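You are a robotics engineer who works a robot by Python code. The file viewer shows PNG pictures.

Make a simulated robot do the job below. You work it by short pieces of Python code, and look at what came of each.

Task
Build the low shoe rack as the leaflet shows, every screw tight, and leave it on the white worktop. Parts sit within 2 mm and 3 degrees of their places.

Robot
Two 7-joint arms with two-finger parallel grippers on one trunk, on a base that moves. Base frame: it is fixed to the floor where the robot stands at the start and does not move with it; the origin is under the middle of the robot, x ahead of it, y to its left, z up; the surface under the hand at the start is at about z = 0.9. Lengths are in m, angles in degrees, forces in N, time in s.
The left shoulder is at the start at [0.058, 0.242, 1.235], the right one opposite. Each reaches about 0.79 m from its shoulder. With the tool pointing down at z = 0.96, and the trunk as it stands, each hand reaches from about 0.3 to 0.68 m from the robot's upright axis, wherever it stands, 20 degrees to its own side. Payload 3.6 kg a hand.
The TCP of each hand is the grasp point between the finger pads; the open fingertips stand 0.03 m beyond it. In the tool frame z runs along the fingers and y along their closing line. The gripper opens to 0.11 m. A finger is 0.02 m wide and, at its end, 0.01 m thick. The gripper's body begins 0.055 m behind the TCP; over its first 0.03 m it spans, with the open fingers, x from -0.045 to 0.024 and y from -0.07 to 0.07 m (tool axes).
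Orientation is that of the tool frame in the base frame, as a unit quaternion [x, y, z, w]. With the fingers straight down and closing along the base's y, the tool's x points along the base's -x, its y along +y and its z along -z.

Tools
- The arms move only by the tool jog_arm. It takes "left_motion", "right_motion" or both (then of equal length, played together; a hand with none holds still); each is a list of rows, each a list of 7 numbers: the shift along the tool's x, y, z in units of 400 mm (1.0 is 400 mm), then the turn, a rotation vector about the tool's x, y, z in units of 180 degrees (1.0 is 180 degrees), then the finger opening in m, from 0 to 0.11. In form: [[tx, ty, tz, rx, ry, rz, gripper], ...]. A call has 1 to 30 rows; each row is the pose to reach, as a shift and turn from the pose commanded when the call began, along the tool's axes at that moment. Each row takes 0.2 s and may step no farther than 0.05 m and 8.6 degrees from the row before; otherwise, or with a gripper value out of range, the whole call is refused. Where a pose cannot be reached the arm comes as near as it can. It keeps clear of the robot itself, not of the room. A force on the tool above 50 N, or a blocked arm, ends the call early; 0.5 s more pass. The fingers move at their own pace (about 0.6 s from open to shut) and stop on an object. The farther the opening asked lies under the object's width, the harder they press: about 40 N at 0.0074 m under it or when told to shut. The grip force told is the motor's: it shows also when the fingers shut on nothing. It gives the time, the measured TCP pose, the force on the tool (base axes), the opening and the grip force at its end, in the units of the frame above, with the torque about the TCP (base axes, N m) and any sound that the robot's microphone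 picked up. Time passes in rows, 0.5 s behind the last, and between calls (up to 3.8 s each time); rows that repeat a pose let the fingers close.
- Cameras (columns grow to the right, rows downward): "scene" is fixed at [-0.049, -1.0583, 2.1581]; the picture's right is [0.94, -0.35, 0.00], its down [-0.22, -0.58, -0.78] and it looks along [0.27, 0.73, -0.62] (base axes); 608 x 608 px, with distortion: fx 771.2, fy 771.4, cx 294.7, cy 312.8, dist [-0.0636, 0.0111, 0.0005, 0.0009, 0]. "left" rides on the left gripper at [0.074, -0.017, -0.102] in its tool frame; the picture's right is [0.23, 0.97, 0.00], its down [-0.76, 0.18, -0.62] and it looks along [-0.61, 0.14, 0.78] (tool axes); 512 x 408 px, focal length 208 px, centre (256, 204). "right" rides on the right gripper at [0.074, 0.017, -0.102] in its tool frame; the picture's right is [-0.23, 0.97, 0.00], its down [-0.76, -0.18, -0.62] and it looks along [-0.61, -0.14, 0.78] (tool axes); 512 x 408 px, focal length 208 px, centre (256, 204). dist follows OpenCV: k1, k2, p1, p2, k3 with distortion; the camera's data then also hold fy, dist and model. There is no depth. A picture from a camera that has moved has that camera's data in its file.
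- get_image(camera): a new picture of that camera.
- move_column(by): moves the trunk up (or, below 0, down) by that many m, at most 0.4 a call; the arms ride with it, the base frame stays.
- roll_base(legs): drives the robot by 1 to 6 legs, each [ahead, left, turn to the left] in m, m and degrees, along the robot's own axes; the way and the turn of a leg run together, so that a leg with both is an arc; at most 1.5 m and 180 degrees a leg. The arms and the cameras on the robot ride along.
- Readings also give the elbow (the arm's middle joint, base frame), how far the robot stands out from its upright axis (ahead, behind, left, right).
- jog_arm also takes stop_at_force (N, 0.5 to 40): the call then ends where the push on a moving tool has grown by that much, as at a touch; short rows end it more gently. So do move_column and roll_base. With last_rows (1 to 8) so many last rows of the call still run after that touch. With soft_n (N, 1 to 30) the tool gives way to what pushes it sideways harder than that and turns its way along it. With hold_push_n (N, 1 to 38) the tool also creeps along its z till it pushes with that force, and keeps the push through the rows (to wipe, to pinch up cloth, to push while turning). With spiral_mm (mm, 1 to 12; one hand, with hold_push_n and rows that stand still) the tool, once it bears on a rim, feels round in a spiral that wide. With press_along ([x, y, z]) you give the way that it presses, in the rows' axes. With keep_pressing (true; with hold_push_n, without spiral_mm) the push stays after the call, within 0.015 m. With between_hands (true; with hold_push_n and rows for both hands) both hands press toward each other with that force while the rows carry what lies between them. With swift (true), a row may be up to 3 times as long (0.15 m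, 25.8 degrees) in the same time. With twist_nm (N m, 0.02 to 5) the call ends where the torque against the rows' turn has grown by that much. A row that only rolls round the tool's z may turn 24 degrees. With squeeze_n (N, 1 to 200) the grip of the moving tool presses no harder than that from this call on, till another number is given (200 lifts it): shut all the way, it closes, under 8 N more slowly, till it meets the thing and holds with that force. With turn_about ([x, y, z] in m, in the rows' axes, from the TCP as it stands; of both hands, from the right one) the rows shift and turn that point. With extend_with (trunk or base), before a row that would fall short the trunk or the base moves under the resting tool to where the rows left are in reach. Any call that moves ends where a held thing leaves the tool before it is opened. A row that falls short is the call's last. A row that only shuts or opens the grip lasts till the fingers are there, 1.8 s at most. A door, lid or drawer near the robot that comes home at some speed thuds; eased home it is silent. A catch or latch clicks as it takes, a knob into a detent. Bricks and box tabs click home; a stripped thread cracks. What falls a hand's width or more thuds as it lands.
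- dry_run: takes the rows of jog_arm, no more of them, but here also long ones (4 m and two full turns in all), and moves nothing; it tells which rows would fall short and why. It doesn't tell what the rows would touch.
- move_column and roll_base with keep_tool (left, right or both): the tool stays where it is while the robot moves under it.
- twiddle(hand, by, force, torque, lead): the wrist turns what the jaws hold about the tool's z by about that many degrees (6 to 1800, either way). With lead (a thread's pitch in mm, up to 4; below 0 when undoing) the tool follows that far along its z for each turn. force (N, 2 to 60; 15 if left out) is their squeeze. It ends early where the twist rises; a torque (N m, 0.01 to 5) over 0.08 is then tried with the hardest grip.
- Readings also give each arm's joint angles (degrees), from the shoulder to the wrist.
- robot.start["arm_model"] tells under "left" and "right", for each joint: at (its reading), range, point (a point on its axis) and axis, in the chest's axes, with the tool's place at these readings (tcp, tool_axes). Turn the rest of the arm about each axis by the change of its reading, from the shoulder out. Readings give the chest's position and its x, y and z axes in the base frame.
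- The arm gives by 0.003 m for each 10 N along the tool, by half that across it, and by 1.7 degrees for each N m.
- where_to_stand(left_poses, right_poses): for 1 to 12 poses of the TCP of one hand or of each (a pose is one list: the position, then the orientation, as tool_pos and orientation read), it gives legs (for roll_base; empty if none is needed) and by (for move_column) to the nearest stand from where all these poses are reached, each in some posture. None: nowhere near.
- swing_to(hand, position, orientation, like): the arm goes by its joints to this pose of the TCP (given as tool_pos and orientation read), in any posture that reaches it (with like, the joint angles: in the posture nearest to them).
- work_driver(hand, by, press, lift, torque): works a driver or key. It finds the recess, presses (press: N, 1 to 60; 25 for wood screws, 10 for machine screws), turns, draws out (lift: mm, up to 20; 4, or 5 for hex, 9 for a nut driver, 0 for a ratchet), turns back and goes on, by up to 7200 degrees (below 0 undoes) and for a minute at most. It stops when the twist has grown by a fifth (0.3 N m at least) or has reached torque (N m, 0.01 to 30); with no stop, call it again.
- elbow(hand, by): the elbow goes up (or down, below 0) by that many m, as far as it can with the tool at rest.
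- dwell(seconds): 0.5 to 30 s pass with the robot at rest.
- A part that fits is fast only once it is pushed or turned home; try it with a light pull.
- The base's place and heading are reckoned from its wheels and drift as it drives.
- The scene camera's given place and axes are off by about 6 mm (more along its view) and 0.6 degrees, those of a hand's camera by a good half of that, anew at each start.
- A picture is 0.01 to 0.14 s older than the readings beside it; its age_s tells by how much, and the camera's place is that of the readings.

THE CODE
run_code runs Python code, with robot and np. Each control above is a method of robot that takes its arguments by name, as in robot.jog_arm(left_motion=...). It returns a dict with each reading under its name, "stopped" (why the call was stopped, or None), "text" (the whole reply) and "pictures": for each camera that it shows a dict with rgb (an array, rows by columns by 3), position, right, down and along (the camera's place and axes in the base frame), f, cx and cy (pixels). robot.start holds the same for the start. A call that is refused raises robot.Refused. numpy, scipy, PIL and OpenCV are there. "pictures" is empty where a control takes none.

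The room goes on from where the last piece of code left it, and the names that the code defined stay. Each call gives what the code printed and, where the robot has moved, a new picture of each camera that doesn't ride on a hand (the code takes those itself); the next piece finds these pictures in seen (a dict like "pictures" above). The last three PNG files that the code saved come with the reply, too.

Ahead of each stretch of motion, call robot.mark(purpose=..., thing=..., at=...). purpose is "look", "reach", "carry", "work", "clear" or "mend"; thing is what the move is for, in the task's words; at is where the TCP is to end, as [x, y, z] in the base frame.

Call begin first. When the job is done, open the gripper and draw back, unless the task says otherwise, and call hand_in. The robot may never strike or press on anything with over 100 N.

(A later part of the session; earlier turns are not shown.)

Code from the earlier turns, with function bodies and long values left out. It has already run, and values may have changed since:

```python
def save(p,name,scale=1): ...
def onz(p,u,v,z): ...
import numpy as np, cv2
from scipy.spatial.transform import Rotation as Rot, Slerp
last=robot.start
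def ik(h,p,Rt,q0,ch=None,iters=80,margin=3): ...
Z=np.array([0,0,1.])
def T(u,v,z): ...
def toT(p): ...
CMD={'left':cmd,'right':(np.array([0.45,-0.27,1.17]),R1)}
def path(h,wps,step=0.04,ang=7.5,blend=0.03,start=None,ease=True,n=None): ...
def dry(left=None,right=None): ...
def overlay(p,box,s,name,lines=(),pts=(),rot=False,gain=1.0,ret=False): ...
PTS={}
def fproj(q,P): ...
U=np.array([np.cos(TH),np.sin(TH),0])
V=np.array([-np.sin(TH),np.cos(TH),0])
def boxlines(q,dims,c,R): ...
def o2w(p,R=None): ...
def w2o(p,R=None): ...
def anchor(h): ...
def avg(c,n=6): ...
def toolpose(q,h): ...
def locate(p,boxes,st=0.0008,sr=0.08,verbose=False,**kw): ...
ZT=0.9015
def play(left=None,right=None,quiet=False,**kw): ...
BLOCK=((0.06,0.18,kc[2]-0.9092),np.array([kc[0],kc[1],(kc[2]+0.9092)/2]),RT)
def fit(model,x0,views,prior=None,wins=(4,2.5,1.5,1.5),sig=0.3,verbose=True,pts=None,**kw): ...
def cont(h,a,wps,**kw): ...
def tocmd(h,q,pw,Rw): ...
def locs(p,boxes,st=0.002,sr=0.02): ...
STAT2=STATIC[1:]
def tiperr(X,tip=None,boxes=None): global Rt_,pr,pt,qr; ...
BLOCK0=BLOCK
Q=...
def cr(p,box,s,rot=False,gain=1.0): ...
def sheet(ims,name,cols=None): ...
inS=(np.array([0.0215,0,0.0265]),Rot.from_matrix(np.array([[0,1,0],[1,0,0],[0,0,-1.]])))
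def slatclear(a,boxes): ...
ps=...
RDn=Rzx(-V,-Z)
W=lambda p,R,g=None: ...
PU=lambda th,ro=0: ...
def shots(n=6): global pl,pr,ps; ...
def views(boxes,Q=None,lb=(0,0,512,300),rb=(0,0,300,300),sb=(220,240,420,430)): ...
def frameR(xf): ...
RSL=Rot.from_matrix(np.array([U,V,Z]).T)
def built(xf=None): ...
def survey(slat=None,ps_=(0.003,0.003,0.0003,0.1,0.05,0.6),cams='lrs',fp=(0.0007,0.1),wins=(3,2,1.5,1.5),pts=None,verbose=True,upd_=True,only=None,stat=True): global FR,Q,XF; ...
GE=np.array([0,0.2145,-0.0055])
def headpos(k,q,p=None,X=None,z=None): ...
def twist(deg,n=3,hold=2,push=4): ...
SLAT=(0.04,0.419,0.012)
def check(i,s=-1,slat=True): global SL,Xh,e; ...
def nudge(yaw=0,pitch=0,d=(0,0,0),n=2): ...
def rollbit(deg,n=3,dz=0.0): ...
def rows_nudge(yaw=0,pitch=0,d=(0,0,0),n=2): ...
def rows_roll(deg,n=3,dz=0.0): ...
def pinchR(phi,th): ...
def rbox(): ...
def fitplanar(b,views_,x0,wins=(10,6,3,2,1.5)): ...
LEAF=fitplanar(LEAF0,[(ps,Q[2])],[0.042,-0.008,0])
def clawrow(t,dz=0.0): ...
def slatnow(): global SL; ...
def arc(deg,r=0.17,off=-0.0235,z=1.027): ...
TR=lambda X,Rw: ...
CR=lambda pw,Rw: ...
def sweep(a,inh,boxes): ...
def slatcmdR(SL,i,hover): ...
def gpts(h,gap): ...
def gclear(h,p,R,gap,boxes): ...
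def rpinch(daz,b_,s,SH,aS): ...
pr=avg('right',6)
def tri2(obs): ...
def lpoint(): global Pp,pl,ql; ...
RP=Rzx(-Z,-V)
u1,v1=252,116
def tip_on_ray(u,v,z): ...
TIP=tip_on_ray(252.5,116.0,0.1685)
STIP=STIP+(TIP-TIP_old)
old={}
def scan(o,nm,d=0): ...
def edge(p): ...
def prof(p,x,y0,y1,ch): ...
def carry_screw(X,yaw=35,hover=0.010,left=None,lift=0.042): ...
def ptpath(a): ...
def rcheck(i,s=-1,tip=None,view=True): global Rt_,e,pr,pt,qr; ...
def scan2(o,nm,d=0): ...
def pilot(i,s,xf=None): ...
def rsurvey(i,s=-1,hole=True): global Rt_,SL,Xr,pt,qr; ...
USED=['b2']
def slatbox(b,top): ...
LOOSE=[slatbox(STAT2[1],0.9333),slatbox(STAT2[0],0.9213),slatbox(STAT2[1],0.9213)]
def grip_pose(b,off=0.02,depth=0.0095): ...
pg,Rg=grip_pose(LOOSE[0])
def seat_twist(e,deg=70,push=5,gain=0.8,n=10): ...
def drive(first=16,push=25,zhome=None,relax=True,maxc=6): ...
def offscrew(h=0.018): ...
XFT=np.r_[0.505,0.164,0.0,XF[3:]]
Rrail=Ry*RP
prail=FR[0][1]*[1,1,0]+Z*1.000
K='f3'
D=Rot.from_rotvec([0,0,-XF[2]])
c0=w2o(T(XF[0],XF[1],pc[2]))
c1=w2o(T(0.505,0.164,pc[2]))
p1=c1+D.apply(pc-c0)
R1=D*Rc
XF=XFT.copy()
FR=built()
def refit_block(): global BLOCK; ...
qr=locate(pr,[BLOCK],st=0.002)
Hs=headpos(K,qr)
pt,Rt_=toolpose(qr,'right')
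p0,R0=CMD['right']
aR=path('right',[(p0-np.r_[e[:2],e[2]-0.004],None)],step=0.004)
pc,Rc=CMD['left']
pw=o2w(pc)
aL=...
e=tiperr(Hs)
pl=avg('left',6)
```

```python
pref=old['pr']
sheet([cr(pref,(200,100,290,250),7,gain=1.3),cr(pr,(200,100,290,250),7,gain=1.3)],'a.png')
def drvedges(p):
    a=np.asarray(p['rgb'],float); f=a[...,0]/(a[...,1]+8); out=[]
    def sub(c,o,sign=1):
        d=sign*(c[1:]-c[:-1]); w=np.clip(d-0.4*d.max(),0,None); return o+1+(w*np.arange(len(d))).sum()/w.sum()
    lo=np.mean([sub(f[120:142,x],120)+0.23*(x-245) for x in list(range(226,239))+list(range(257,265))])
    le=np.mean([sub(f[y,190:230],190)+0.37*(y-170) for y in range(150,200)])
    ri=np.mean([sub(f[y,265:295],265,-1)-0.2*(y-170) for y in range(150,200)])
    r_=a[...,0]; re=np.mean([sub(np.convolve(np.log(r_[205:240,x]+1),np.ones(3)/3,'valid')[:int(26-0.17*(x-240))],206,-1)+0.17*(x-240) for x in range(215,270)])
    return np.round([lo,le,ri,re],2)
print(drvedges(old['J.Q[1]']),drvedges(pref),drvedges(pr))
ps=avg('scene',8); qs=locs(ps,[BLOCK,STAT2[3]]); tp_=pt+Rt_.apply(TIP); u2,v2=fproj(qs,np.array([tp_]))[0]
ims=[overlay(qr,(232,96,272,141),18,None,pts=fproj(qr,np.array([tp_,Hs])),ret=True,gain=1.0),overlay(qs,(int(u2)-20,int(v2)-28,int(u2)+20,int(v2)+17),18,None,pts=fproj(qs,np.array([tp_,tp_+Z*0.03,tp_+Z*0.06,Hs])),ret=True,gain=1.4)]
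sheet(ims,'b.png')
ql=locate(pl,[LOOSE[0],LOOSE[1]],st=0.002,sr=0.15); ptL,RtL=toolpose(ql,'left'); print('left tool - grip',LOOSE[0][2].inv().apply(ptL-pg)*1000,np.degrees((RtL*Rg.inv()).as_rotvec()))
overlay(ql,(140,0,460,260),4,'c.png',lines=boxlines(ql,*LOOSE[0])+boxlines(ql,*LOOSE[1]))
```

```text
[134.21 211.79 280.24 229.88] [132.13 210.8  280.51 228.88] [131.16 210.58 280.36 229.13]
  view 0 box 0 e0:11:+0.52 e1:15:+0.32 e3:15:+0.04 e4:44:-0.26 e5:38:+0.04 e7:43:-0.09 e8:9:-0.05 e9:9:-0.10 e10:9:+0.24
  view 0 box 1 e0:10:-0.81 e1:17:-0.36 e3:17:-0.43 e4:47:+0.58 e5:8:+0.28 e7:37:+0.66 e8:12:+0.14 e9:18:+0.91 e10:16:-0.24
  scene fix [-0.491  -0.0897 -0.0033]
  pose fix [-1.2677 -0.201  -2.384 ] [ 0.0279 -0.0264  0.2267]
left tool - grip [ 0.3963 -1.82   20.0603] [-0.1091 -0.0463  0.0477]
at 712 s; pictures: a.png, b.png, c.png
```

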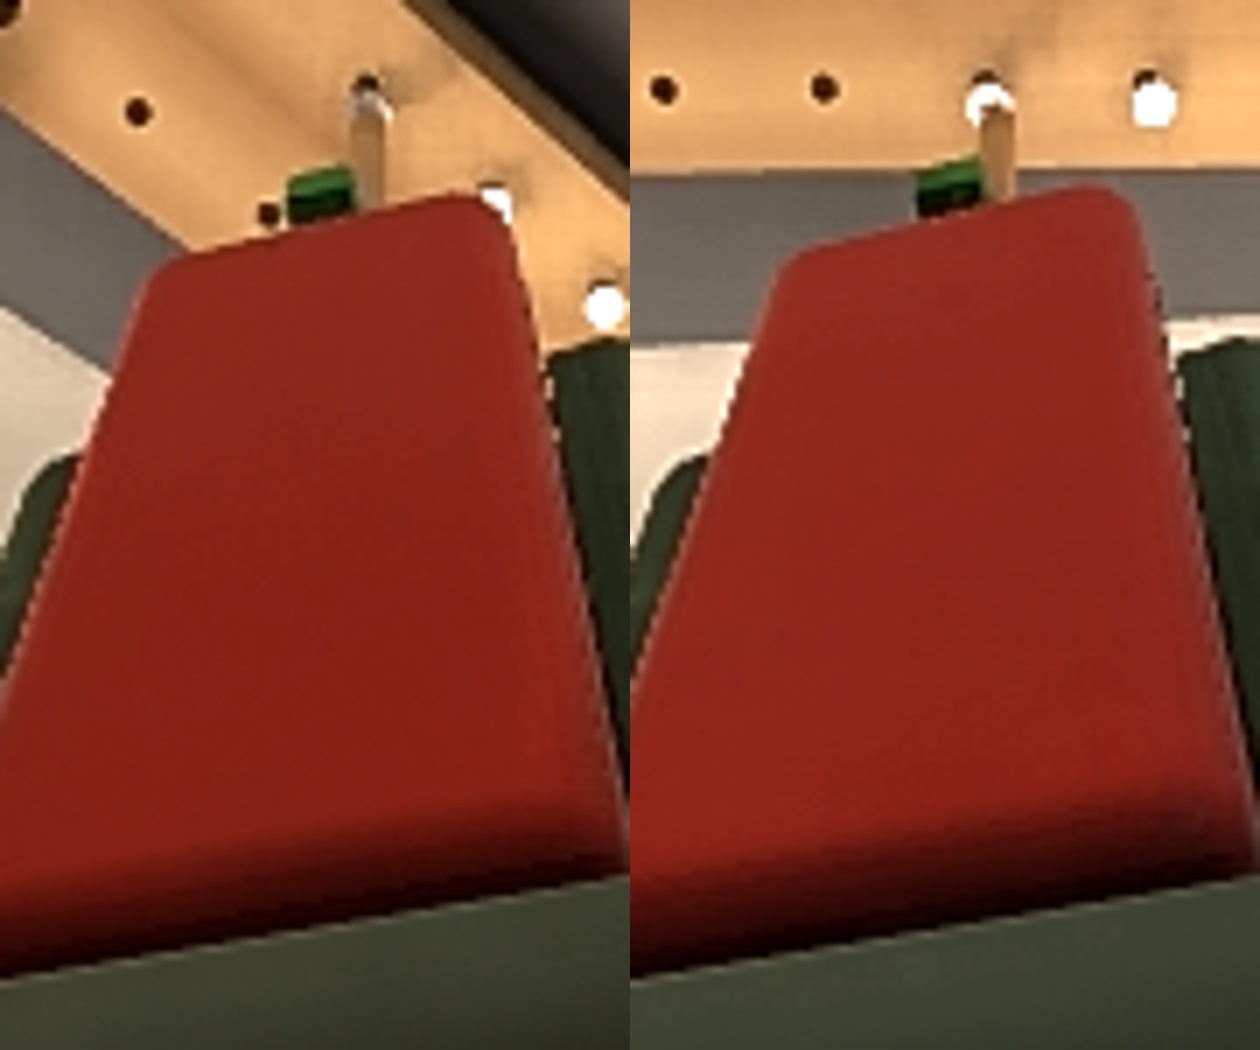

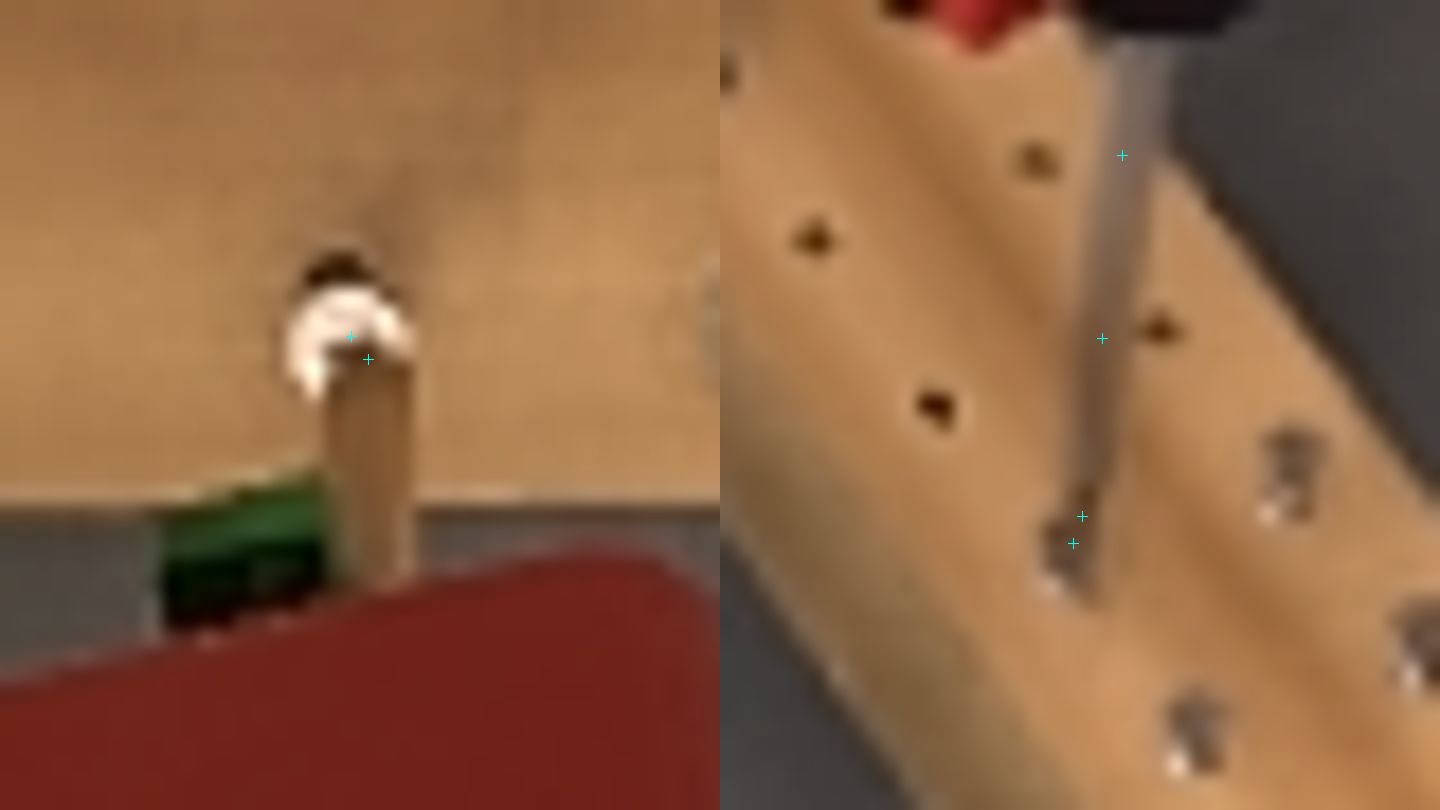

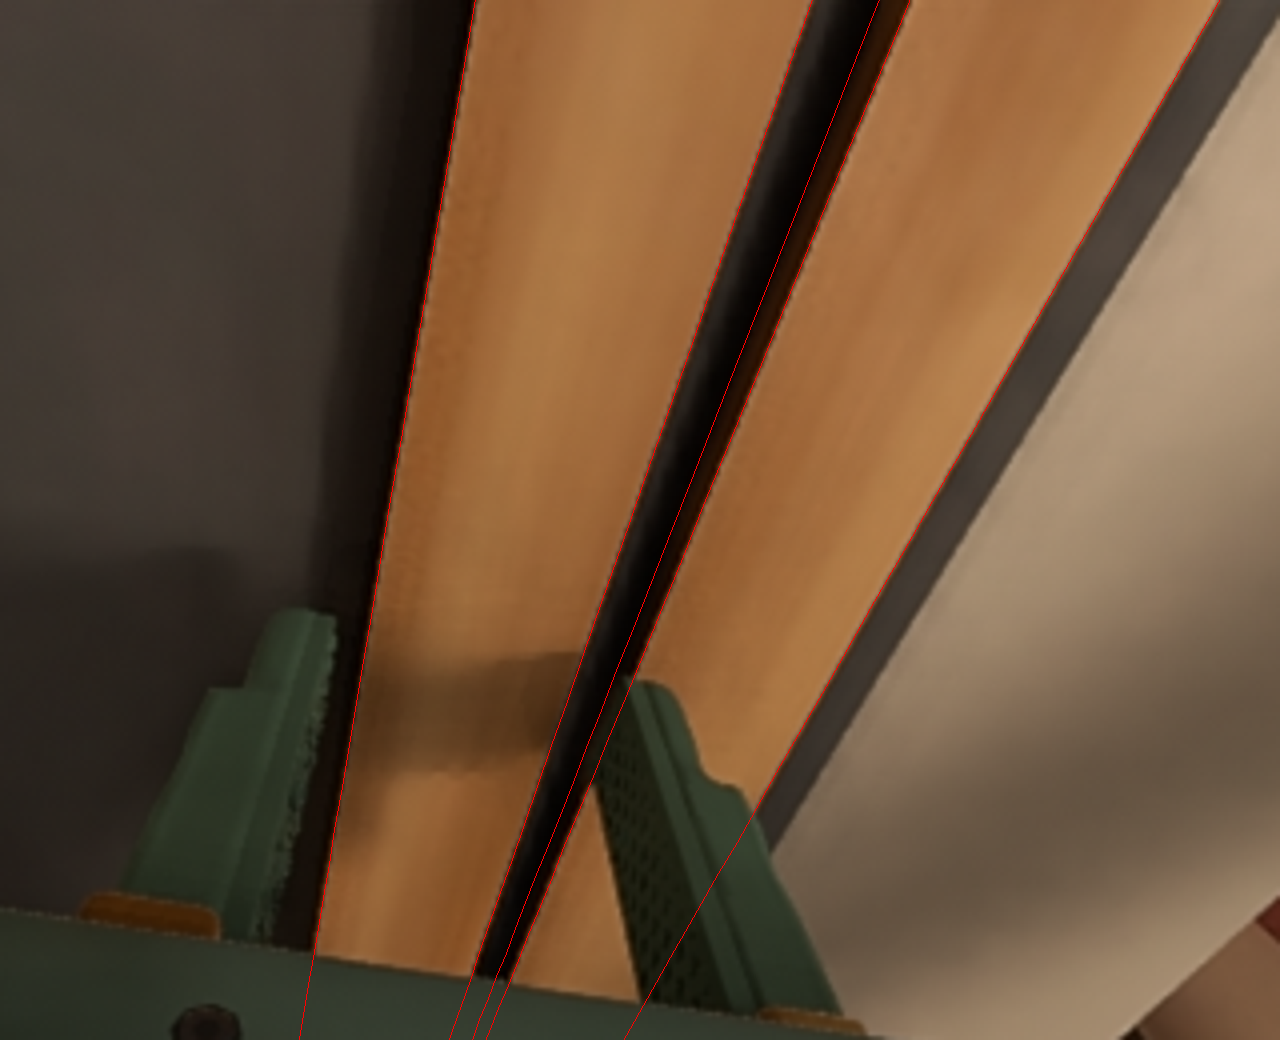

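```python
LO_REF=132.13; TIP_REF=TIP.copy(); STIP_D=STIP-TIP
def recal(p=None):
    global TIP,STIP
    d=drvedges(pr if p is None else p)[0]-LO_REF
    TIP=tip_on_ray(252.45,116.0+0.95*d,0.1687); STIP=TIP+STIP_D*[0.5,1,1]*[1,1,0.975]; print('  edge',round(d,2),'TIP',TIP.round(4))
recal()
Hs=onz(qr,251.5,115.15,0.9544); e=pt+Rt_.apply(TIP)-Hs; print(toT(e)*1000)
pgc,Rgc=tocmd('left',ql,pg+Z*0.0005,Rg); dL=pgc-CMD['left'][0]; print(dL)
robot.mark(purpose='work',thing='bit into the screw head',at=[float(x) for x in CMD['right'][0]-Z*0.009])
p0,R0=CMD['right']
play(right=[(p0-np.r_[0.8*e[:2],(e[2]-0.003)*t],R0,0.0) for t in (0.6,1)],quiet=True)
e=tiperr(Hs)
if np.hypot(*e[:2])<0.0013:
    seat_twist(e,deg=70); e=tiperr(Hs)
overlay(qr,(u1-20,v1-20,u1+20,v1+25),18,'a.png',pts=fproj(qr,np.array([Hs,pt+Rt_.apply(TIP)])),gain=1.0)
```

```text
edge -0.97 TIP [-0.0006  0.0001  0.1687]
[ 1.61   -1.3843  5.7444]
[-0.0006  0.0018 -0.0196]
  pose fix [ 0.7049 -0.7592  1.0609] [-0.0054  0.0037 -0.0011]
tip - target [ 0.97 -1.17  2.69]
at 712 s; pictures: scene, a.png
```

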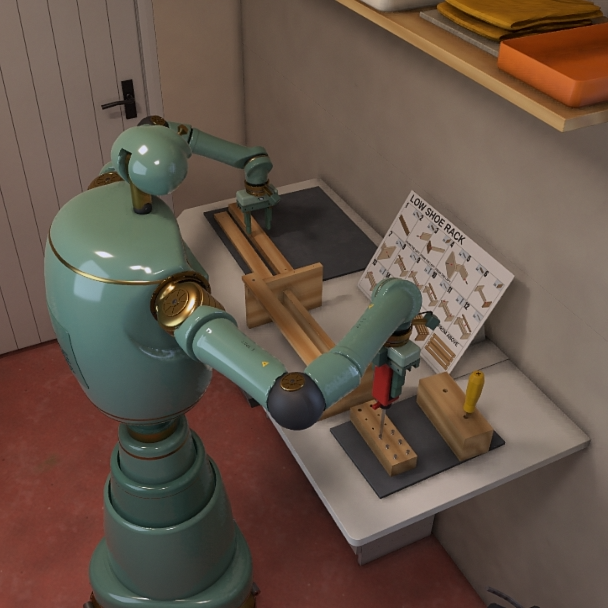

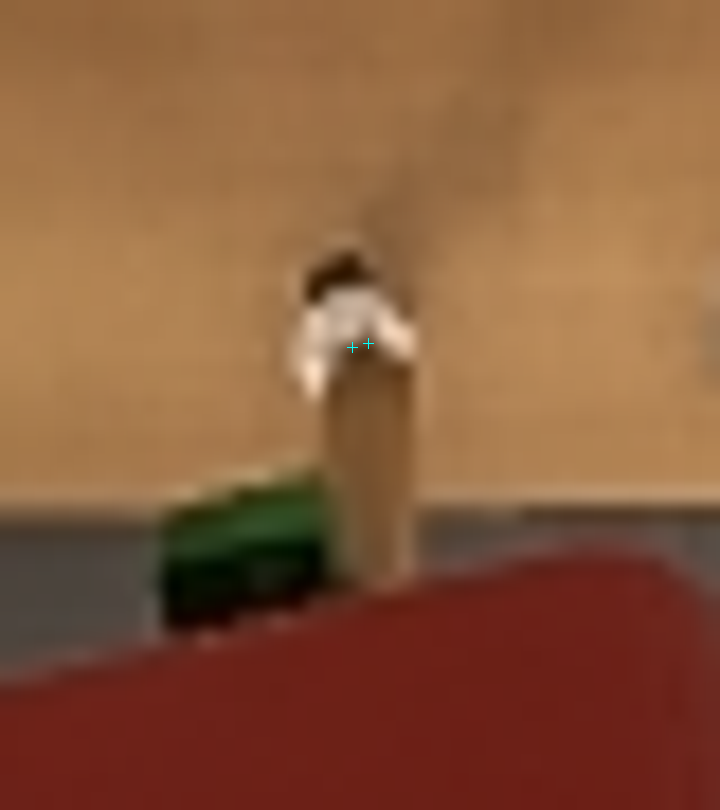

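```python
seat_twist(e,deg=70,gain=0.95); e=tiperr(Hs)
overlay(qr,(u1-20,v1-20,u1+20,v1+25),18,'a.png',pts=fproj(qr,np.array([Hs,pt+Rt_.apply(TIP)])),gain=1.0)
```

```text
CMD re-estimated
t 715.6 stopped: None
  right [ 0.5013 -0.1052  1.1201] [ 0.726  0.688  0.    -0.003] F [0.2, 0.7, -0.1] M [0.0, 0.0, 0.02] gap 0.0418 39.9 q [127.2, 83.6, -114.9, 113.8, -122.9, 116.8, -88.9]
  | right joints allow a turn about the tool's z of: [260.0, -80.0]
right cmd [ 0.5012 -0.1051  1.1207] meas-cmd [ 0.1022 -0.1253 -0.6093] [0.2496 0.2363 0.0573]
  pose fix [-0.1956 -1.6131  0.5631] [-0.0214 -0.0016 -0.0171]
tip - target [ 0.14  0.31 -1.31]
at 717 s; pictures: scene, a.png
```

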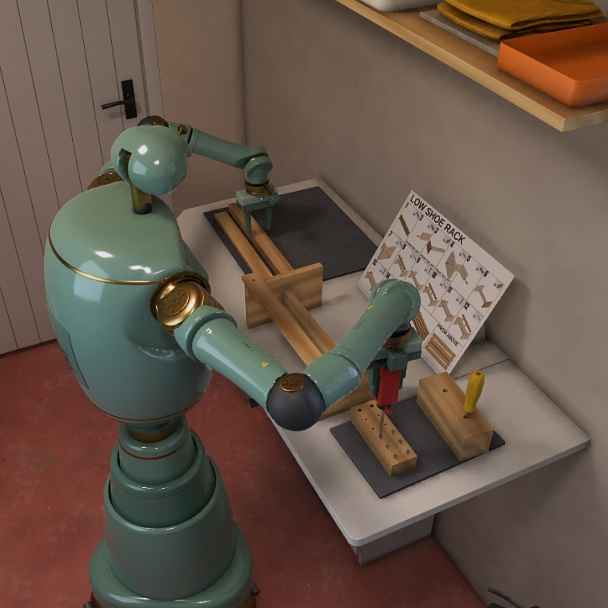

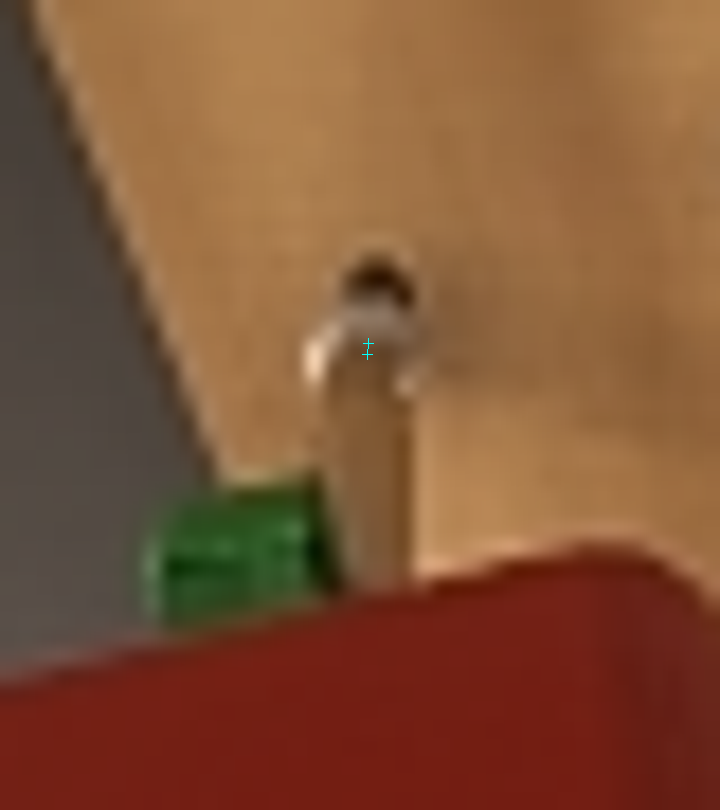

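```python
twist(-45,n=6,push=6.5); e=tiperr(Hs)
overlay(qr,(u1-20,v1-20,u1+20,v1+25),18,'a.png',pts=fproj(qr,np.array([Hs,pt+Rt_.apply(TIP)])),gain=1.0)
```

```text
CMD re-estimated
t 720.3 stopped: None
  right [ 0.5016 -0.1036  1.1211] [ 0.935  0.356 -0.002 -0.003] F [-0.2, 0.5, 5.5] M [0.03, 0.11, -0.01] gap 0.0418 39.9 q [122.6, 83.6, -110.1, 113.6, -123.5, 117.5, -44.0]
  | right joints allow a turn about the tool's z of: [210.0, -130.0]
right cmd [ 0.5016 -0.104   1.1189] meas-cmd [0.0213 0.376  2.1634] [ 0.2391  0.3367 -0.1754]
  pose fix [ 0.2068 -2.0591  1.8467] [-0.0152  0.0102  0.0222]
tip - target [ 0.21  1.08 -1.04]
at 721 s; pictures: scene, a.png
```

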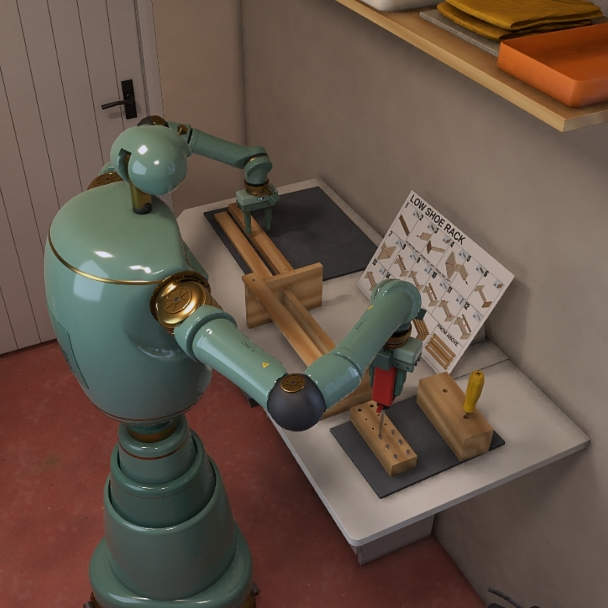

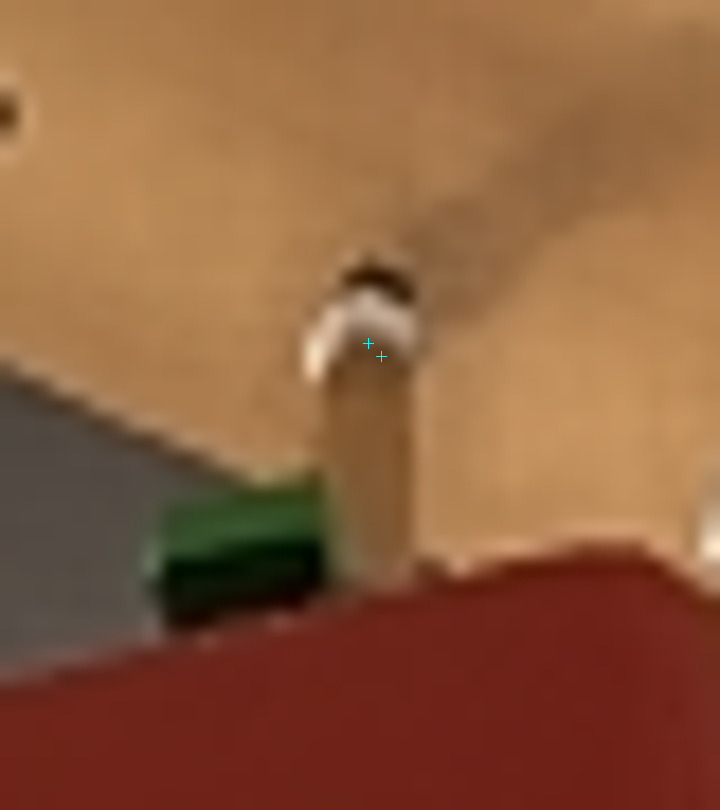

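```python
p0,R0=CMD['right']; aR=path('right',[(p0+Z*0.048,R0,0.0)],step=0.012)
pc,Rc=CMD['left']; aL=[(pc+dL*t,Rgc,0.048) for t in (0.45,0.85,1)]+[(pc+dL,Rgc,0.0)]*3
robot.mark(purpose='reach',thing='slat 2 (driver: lifts the screw)',at=[float(x) for x in pc+dL])
play(left=aL,right=aR); anchor('left')
shots(8); e=tiperr(Hs); qs=locs(ps,[BLOCK,STAT2[3]])
P_=np.array([pt+Rt_.apply(TIP),pt+Rt_.apply(STIP)]); u2,v2=fproj(qs,P_)[0]
ims=[overlay(qr,(232,96,272,141),18,None,pts=fproj(qr,P_),ret=True,gain=1.0),overlay(qs,(int(u2)-20,int(v2)-30,int(u2)+20,int(v2)+15),18,None,pts=fproj(qs,P_),ret=True,gain=1.4)]
sheet(ims,'a.png'); save(pl,'b.png',2)
```

```text
t 722.8 stopped: None
  left [0.5101 0.7507 0.9569] [ 0.735 -0.678  0.001  0.   ] F [-0.8, 0.5, 4.1] M [-0.02, 0.01, -0.02] gap 0.039 40.4 q [101.2, 57.9, -120.7, 83.4, -104.8, 76.8, -91.4]
  right [ 0.5016 -0.1042  1.1666] [ 0.935  0.356 -0.001 -0.003] F [-0.2, 0.7, -2.3] M [0.0, 0.0, -0.02] gap 0.0418 40.2 q [127.2, 81.9, -106.9, 111.5, -125.8, 128.2, -50.1]
  | left joints allow a turn about the tool's z of: [80.0, -270.0]
  | right joints allow a turn about the tool's z of: [220.0, -120.0]
left cmd [0.5086 0.7518 0.9592] meas-cmd [ 1.4538 -1.1065 -2.3435] [-0.1868 -0.1306  0.0896]
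right cmd [ 0.5016 -0.104   1.1669] meas-cmd [ 0.0213 -0.224  -0.3366] [ 0.28    0.2297 -0.1754]
  pose fix [ 0.0993 -1.8638  1.4956] [-0.0163  0.0104  0.0196]
tip - target [ 0.53  0.58 45.48]
  view 0 box 0 e0:11:+0.49 e1:15:+0.34 e3:15:+0.04 e4:44:-0.34 e5:39:+0.05 e7:44:-0.11 e8:9:+0.10 e9:9:-0.14 e10:9:+0.24
  view 0 box 1 e0:11:-0.82 e1:17:-0.30 e3:17:-0.47 e4:47:+0.51 e5:9:+0.41 e7:37:+0.57 e8:13:+0.06 e9:18:+0.81 e10:16:-0.34
  scene fix [-0.1723  0.0454 -0.0861]
at 723 s; pictures: scene, a.png, b.png
```

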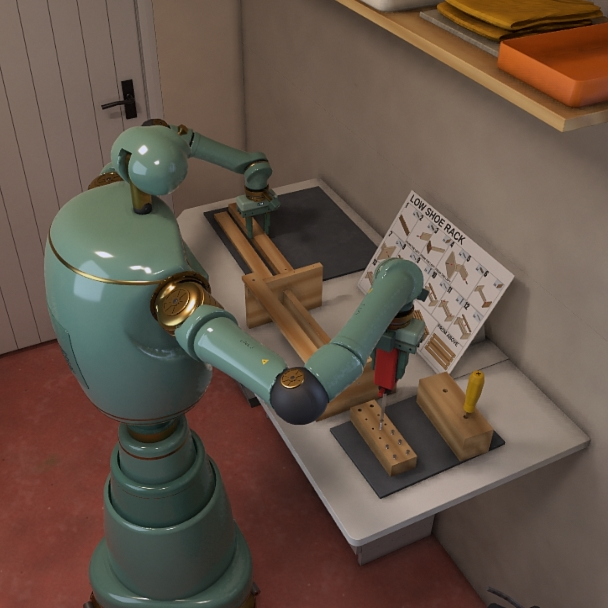

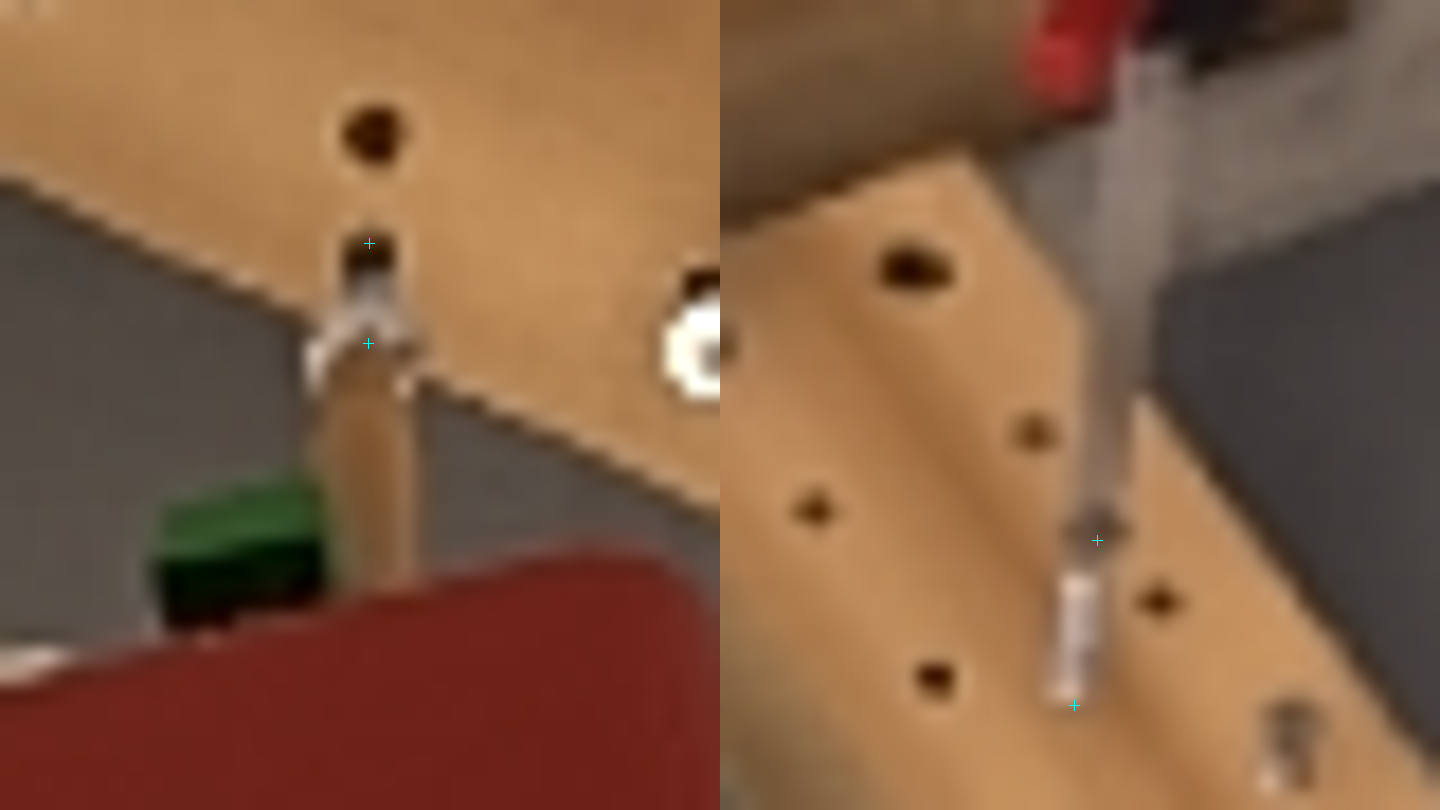

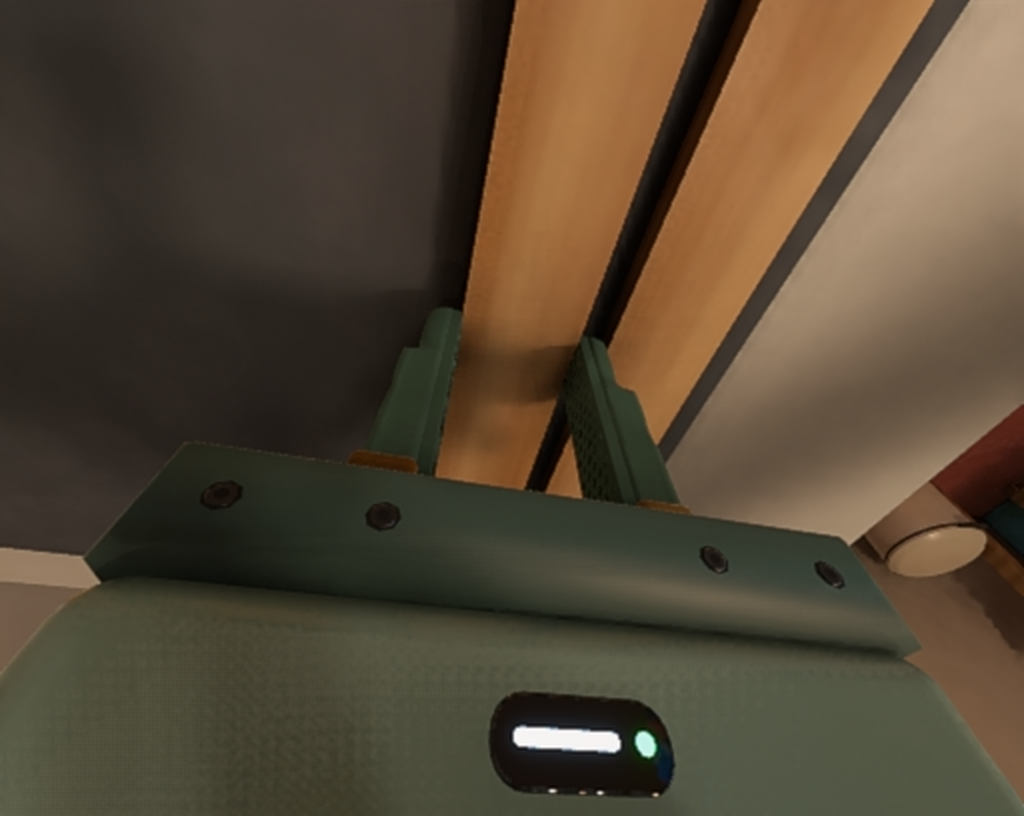

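```python
USED.append(K); TIP[2]+=0.0008; STIP[2]+=0.0003
def inhand(b,others):
    global inS
    ql=locate(pl,[b]+others,st=0.002,sr=0.15); ptL,RtL=toolpose(ql,'left'); inS=(RtL.inv().apply(b[1]-ptL),RtL.inv()*b[2]); print(' inS',inS[0].round(4),np.degrees((inS[1]*(RP.inv()*RSL).inv()).as_rotvec()).round(2))
    inS=(inS[0]*[1,0,1],RP.inv()*RSL)
inhand(LOOSE[0],[LOOSE[1]])
def plan_lay(u,ztop,dv=0.015,zc=1.10):
    Rs=frameR()*RSL if False else frameR(XF)*RSL; c=T(XF[0],XF[1],ztop+0.006)+frameR(XF).apply(U*(u-XF[0])+V*dv); Rt=Rs*inS[1].inv(); p=c-Rt.apply(inS[0])
    pc,Rc=CMD['left']; pw,Rw=o2w(pc,Rc)
    a=path('left',[(pc+Z*0.025,Rc,0.0),W((pw-V*0.035+U*0.3*((p-pw)@U))*[1,1,0]+Z*zc,Rt,0.0),W((p+V*0.05)*[1,1,0]+Z*zc,Rt,0.0),W(p+Z*0.008,Rt,0.0)],step=0.036,blend=0.018)
    return a,(SLAT,c,Rs),p,Rt
ZTOP=ZT+XF[6]+0.13
aL,SLlay,play_,Rlay=plan_lay(0.505,ZTOP)
print(len(aL),slatclear(aL,FR+[LEAF]),toT(play_))
q=np.array(last['left_joint angles'])
for p,R,g in aL: q,e_=ik('left',p,R,q)
print(q.round(),e_); dry(left=aL)
def plan_regrip(b,start,g=0.058):
    D=b[2]*RSL.inv(); c=b[1]; ge=c+b[2].apply(GE); a0=start
    P=lambda dv,dz: c+D.apply(V*dv+Z*dz)
    wps=[W(P(0.045,0.065),D*RP,g),W(P(0.15,0.085),D*PU(20,-40),g),W(P(0.255,0.06),D*PU(57,-115),g),W(P(0.275,0.005),D*PU(84,-170),g),W(ge+D.apply(V*0.04),D*RDn,g)]
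    return cont('left',a0,wps,step=0.036,ang=8.0,blend=0.02),ge,D
a2,ge,D=plan_regrip(SLlay,[(w2o(play_),w2o(play_,Rlay)[1],0.05)]*2)
print(len(a2))
for p,R,g in a2:
    q,e_=ik('left',p,R,q); print(q.round(),round(e_*1000,1),toT(o2w(p)).round(3),gclear('left',*o2w(p,R),g,FR+[SLlay]))
```

```text
pose fix [-1.52   -0.2961 -1.3369] [ 0.0205 -0.059   0.1428]
 inS [0.0203 0.     0.0295] [ 0.05 -0.05  0.15]
19 [0.05  0.008 0.008 0.041 0.163] [0.5052 0.2008 1.0663]
[ 107.   -0. -103.   89. -105.   93.  -32.] 8.904304289465134e-06
every row is in reach
30
[ 106.   -0. -103.   89. -106.   92.  -31.] 0.1 [0.505 0.201 1.066] [0.049 0.126 0.171 0.025 0.005]
[ 106.   -0. -103.   89. -106.   92.  -31.] 0.1 [0.505 0.201 1.066] [0.049 0.126 0.171 0.025 0.005]
[ 108.    2. -102.   91. -105.   93.  -32.] 0.0 [0.505 0.212 1.082] [0.064 0.117 0.19  0.025 0.011]
[ 110.    6. -101.   95. -104.   94.  -31.] 0.0 [0.505 0.231 1.102] [0.084 0.103 0.22  0.036 0.03 ]
[ 109.   12.  -99.   99. -104.   93.  -24.] 0.0 [0.505 0.249 1.106] [0.087 0.086 0.242 0.039 0.033]
[ 107.   17.  -97.  103. -104.   91.  -18.] 0.0 [0.505 0.268 1.11 ] [0.088 0.07  0.255 0.043 0.034]
[ 106.   23.  -95.  107. -104.   89.  -12.] 0.0 [0.506 0.286 1.113] [0.09  0.058 0.268 0.048 0.036]
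[ 104.   28.  -93.  110. -104.   87.   -6.] 0.0 [0.506 0.304 1.117] [0.092 0.051 0.282 0.053 0.038]
[ 103.   34.  -92.  113. -104.   85.    0.] 0.0 [0.506 0.322 1.12 ] [0.093 0.051 0.297 0.059 0.039]
[ 101.   38.  -90.  115. -102.   84.    4.] 0.0 [0.506 0.336 1.12 ] [0.093 0.049 0.308 0.063 0.037]
[ 98.  41. -88. 114. -99.  83.   8.] 0.0 [0.506 0.346 1.118] [0.09  0.045 0.315 0.065 0.032]
[ 96.  44. -87. 114. -96.  81.  11.] 0.0 [0.506 0.356 1.116] [0.089 0.044 0.323 0.067 0.027]
[ 93.  47. -85. 114. -94.  79.  14.] 0.0 [0.506 0.366 1.113] [0.089 0.043 0.332 0.068 0.023]
[ 90.  50. -83. 114. -90.  77.  17.] 0.0 [0.506 0.375 1.111] [0.09  0.045 0.34  0.064 0.02 ]
[ 88.  53. -82. 114. -87.  75.  21.] 0.0 [0.506 0.385 1.109] [0.091 0.048 0.35  0.061 0.018]
[ 85.  56. -80. 114. -84.  73.  24.] 0.0 [0.506 0.395 1.106] [0.094 0.052 0.36  0.059 0.019]
[ 82.  58. -79. 114. -80.  70.  27.] 0.0 [0.506 0.405 1.104] [0.098 0.057 0.37  0.059 0.023]
[ 79.  61. -78. 115. -77.  67.  31.] 0.0 [0.506 0.415 1.102] [0.102 0.063 0.381 0.06  0.027]
[ 77.  64. -77. 115. -73.  64.  34.] 0.0 [0.506 0.425 1.099] [0.106 0.068 0.391 0.062 0.032]
[ 74.  67. -76. 115. -69.  60.  37.] 0.0 [0.506 0.434 1.096] [0.11  0.073 0.401 0.063 0.036]
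[ 71.  67. -76. 113. -64.  60.  38.] 0.0 [0.506 0.438 1.09 ] [0.108 0.073 0.406 0.061 0.036]
[ 69.  67. -75. 111. -59.  61.  38.] 0.0 [0.506 0.44  1.083] [0.105 0.071 0.409 0.058 0.035]
[ 66.  66. -75. 109. -54.  61.  39.] 0.0 [0.506 0.443 1.076] [0.103 0.07  0.412 0.056 0.035]
[ 64.  66. -75. 107. -50.  62.  39.] 0.0 [0.506 0.445 1.069] [0.102 0.068 0.415 0.055 0.035]
[ 61.  66. -75. 105. -45.  62.  40.] 0.0 [0.506 0.448 1.062] [0.101 0.067 0.419 0.054 0.032]
[ 59.  66. -75. 103. -41.  63.  41.] 0.0 [0.506 0.451 1.055] [0.1   0.068 0.423 0.053 0.032]
[ 57.  65. -75. 102. -36.  63.  43.] 0.0 [0.506 0.453 1.048] [0.099 0.069 0.427 0.054 0.034]
[ 54.  65. -75. 101. -32.  63.  44.] 0.0 [0.506 0.453 1.041] [0.096 0.068 0.428 0.052 0.034]
[ 52.  62. -75.  99. -28.  64.  46.] 0.0 [0.506 0.441 1.034] [0.084 0.056 0.417 0.042 0.022]
[ 51.  61. -76.  98. -26.  64.  47.] 0.1 [0.506 0.435 1.031] [0.077 0.05  0.411 0.037 0.017]
at 723 s; pictures: scene
```

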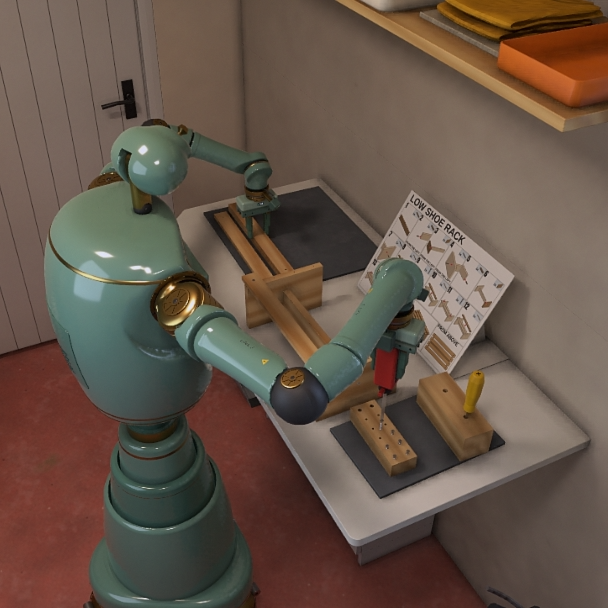

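```python
print(np.min([gclear('left',*o2w(p,R),g,LOOSE[1:]) for p,R,g in a2],0))
robot.mark(purpose='carry',thing='slat 2 (onto the rack, to flip it)',at=[float(x) for x in w2o(play_)])
play(left=aL)
pc,Rc=CMD['left']
if abs(last['left_finger_gap']-0.039)<0.001:
    play(left=[(pc-Z*z,Rc,0.0) for z in (0.004,0.008,0.011)],stop_at_force=2.5)
shots(6)
SL=survey(SLlay,ps_=(0.003,0.003,0.001,0.2,0.2,0.6),only=dict(r=list(range(len(FR)+2))),verbose=False); print(toT(SL[1]),toT(SLlay[1]))
views([SL]+FR,Q,lb=(60,0,460,260),rb=(0,0,300,260),sb=(220,240,420,430))
```

```text
[0.016 0.055]
t 727.1 stopped: None
  left [0.4789 0.2578 1.0739] [ 0.745 -0.667 -0.002  0.   ] F [-0.2, 0.4, -1.4] M [0.03, -0.02, 0.0] gap 0.039 39.8 q [107.2, -0.2, -102.9, 90.2, -105.1, 92.5, -31.0]
  | left joints allow a turn about the tool's z of: [140.0, -230.0]
left cmd [0.4823 0.2576 1.0743] meas-cmd [-3.4005  0.1854 -0.3902] [ 0.1525  0.1711 -0.2667]
  CMD re-estimated
t 728.3 stopped: stopped in row 3 (left hand): the force on the tool changed by as much as was asked; the commanded pose now lies on the row's line, as far along as the tool got
  left [0.4787 0.258  1.0666] [ 0.745 -0.667 -0.002  0.   ] F [-0.8, 0.2, -0.5] M [-0.03, 0.0, 0.03] gap 0.039 39.7 q [106.5, -0.4, -103.3, 90.1, -105.5, 91.8, -30.6]
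  | left joints allow a turn about the tool's z of: [140.0, -230.0]
  | stopped in row 3 (left hand): the force on the tool changed by as much as was asked; the commanded pose now lies on the row's line, as far along as the tool got
left cmd [0.4801 0.2575 1.0671] meas-cmd [-1.3772  0.5396 -0.5257] [ 0.1525  0.1711 -0.2667]
 frame [ 0.93 -0.39] -0.019  slat [-3.04 -2.75 -0.14] [ 0.04 -0.   -0.34] sd [0.27 0.43 0.36]  pn [[-1.2, -1.1, 0.5], [-0.1, -1.4, 1.4], [-0.9, -0.7, 1.1]]
[0.502  0.1777 1.0366] [0.5051 0.1805 1.0368]
at 728 s; pictures: scene, a.png, b.png, c.png
```

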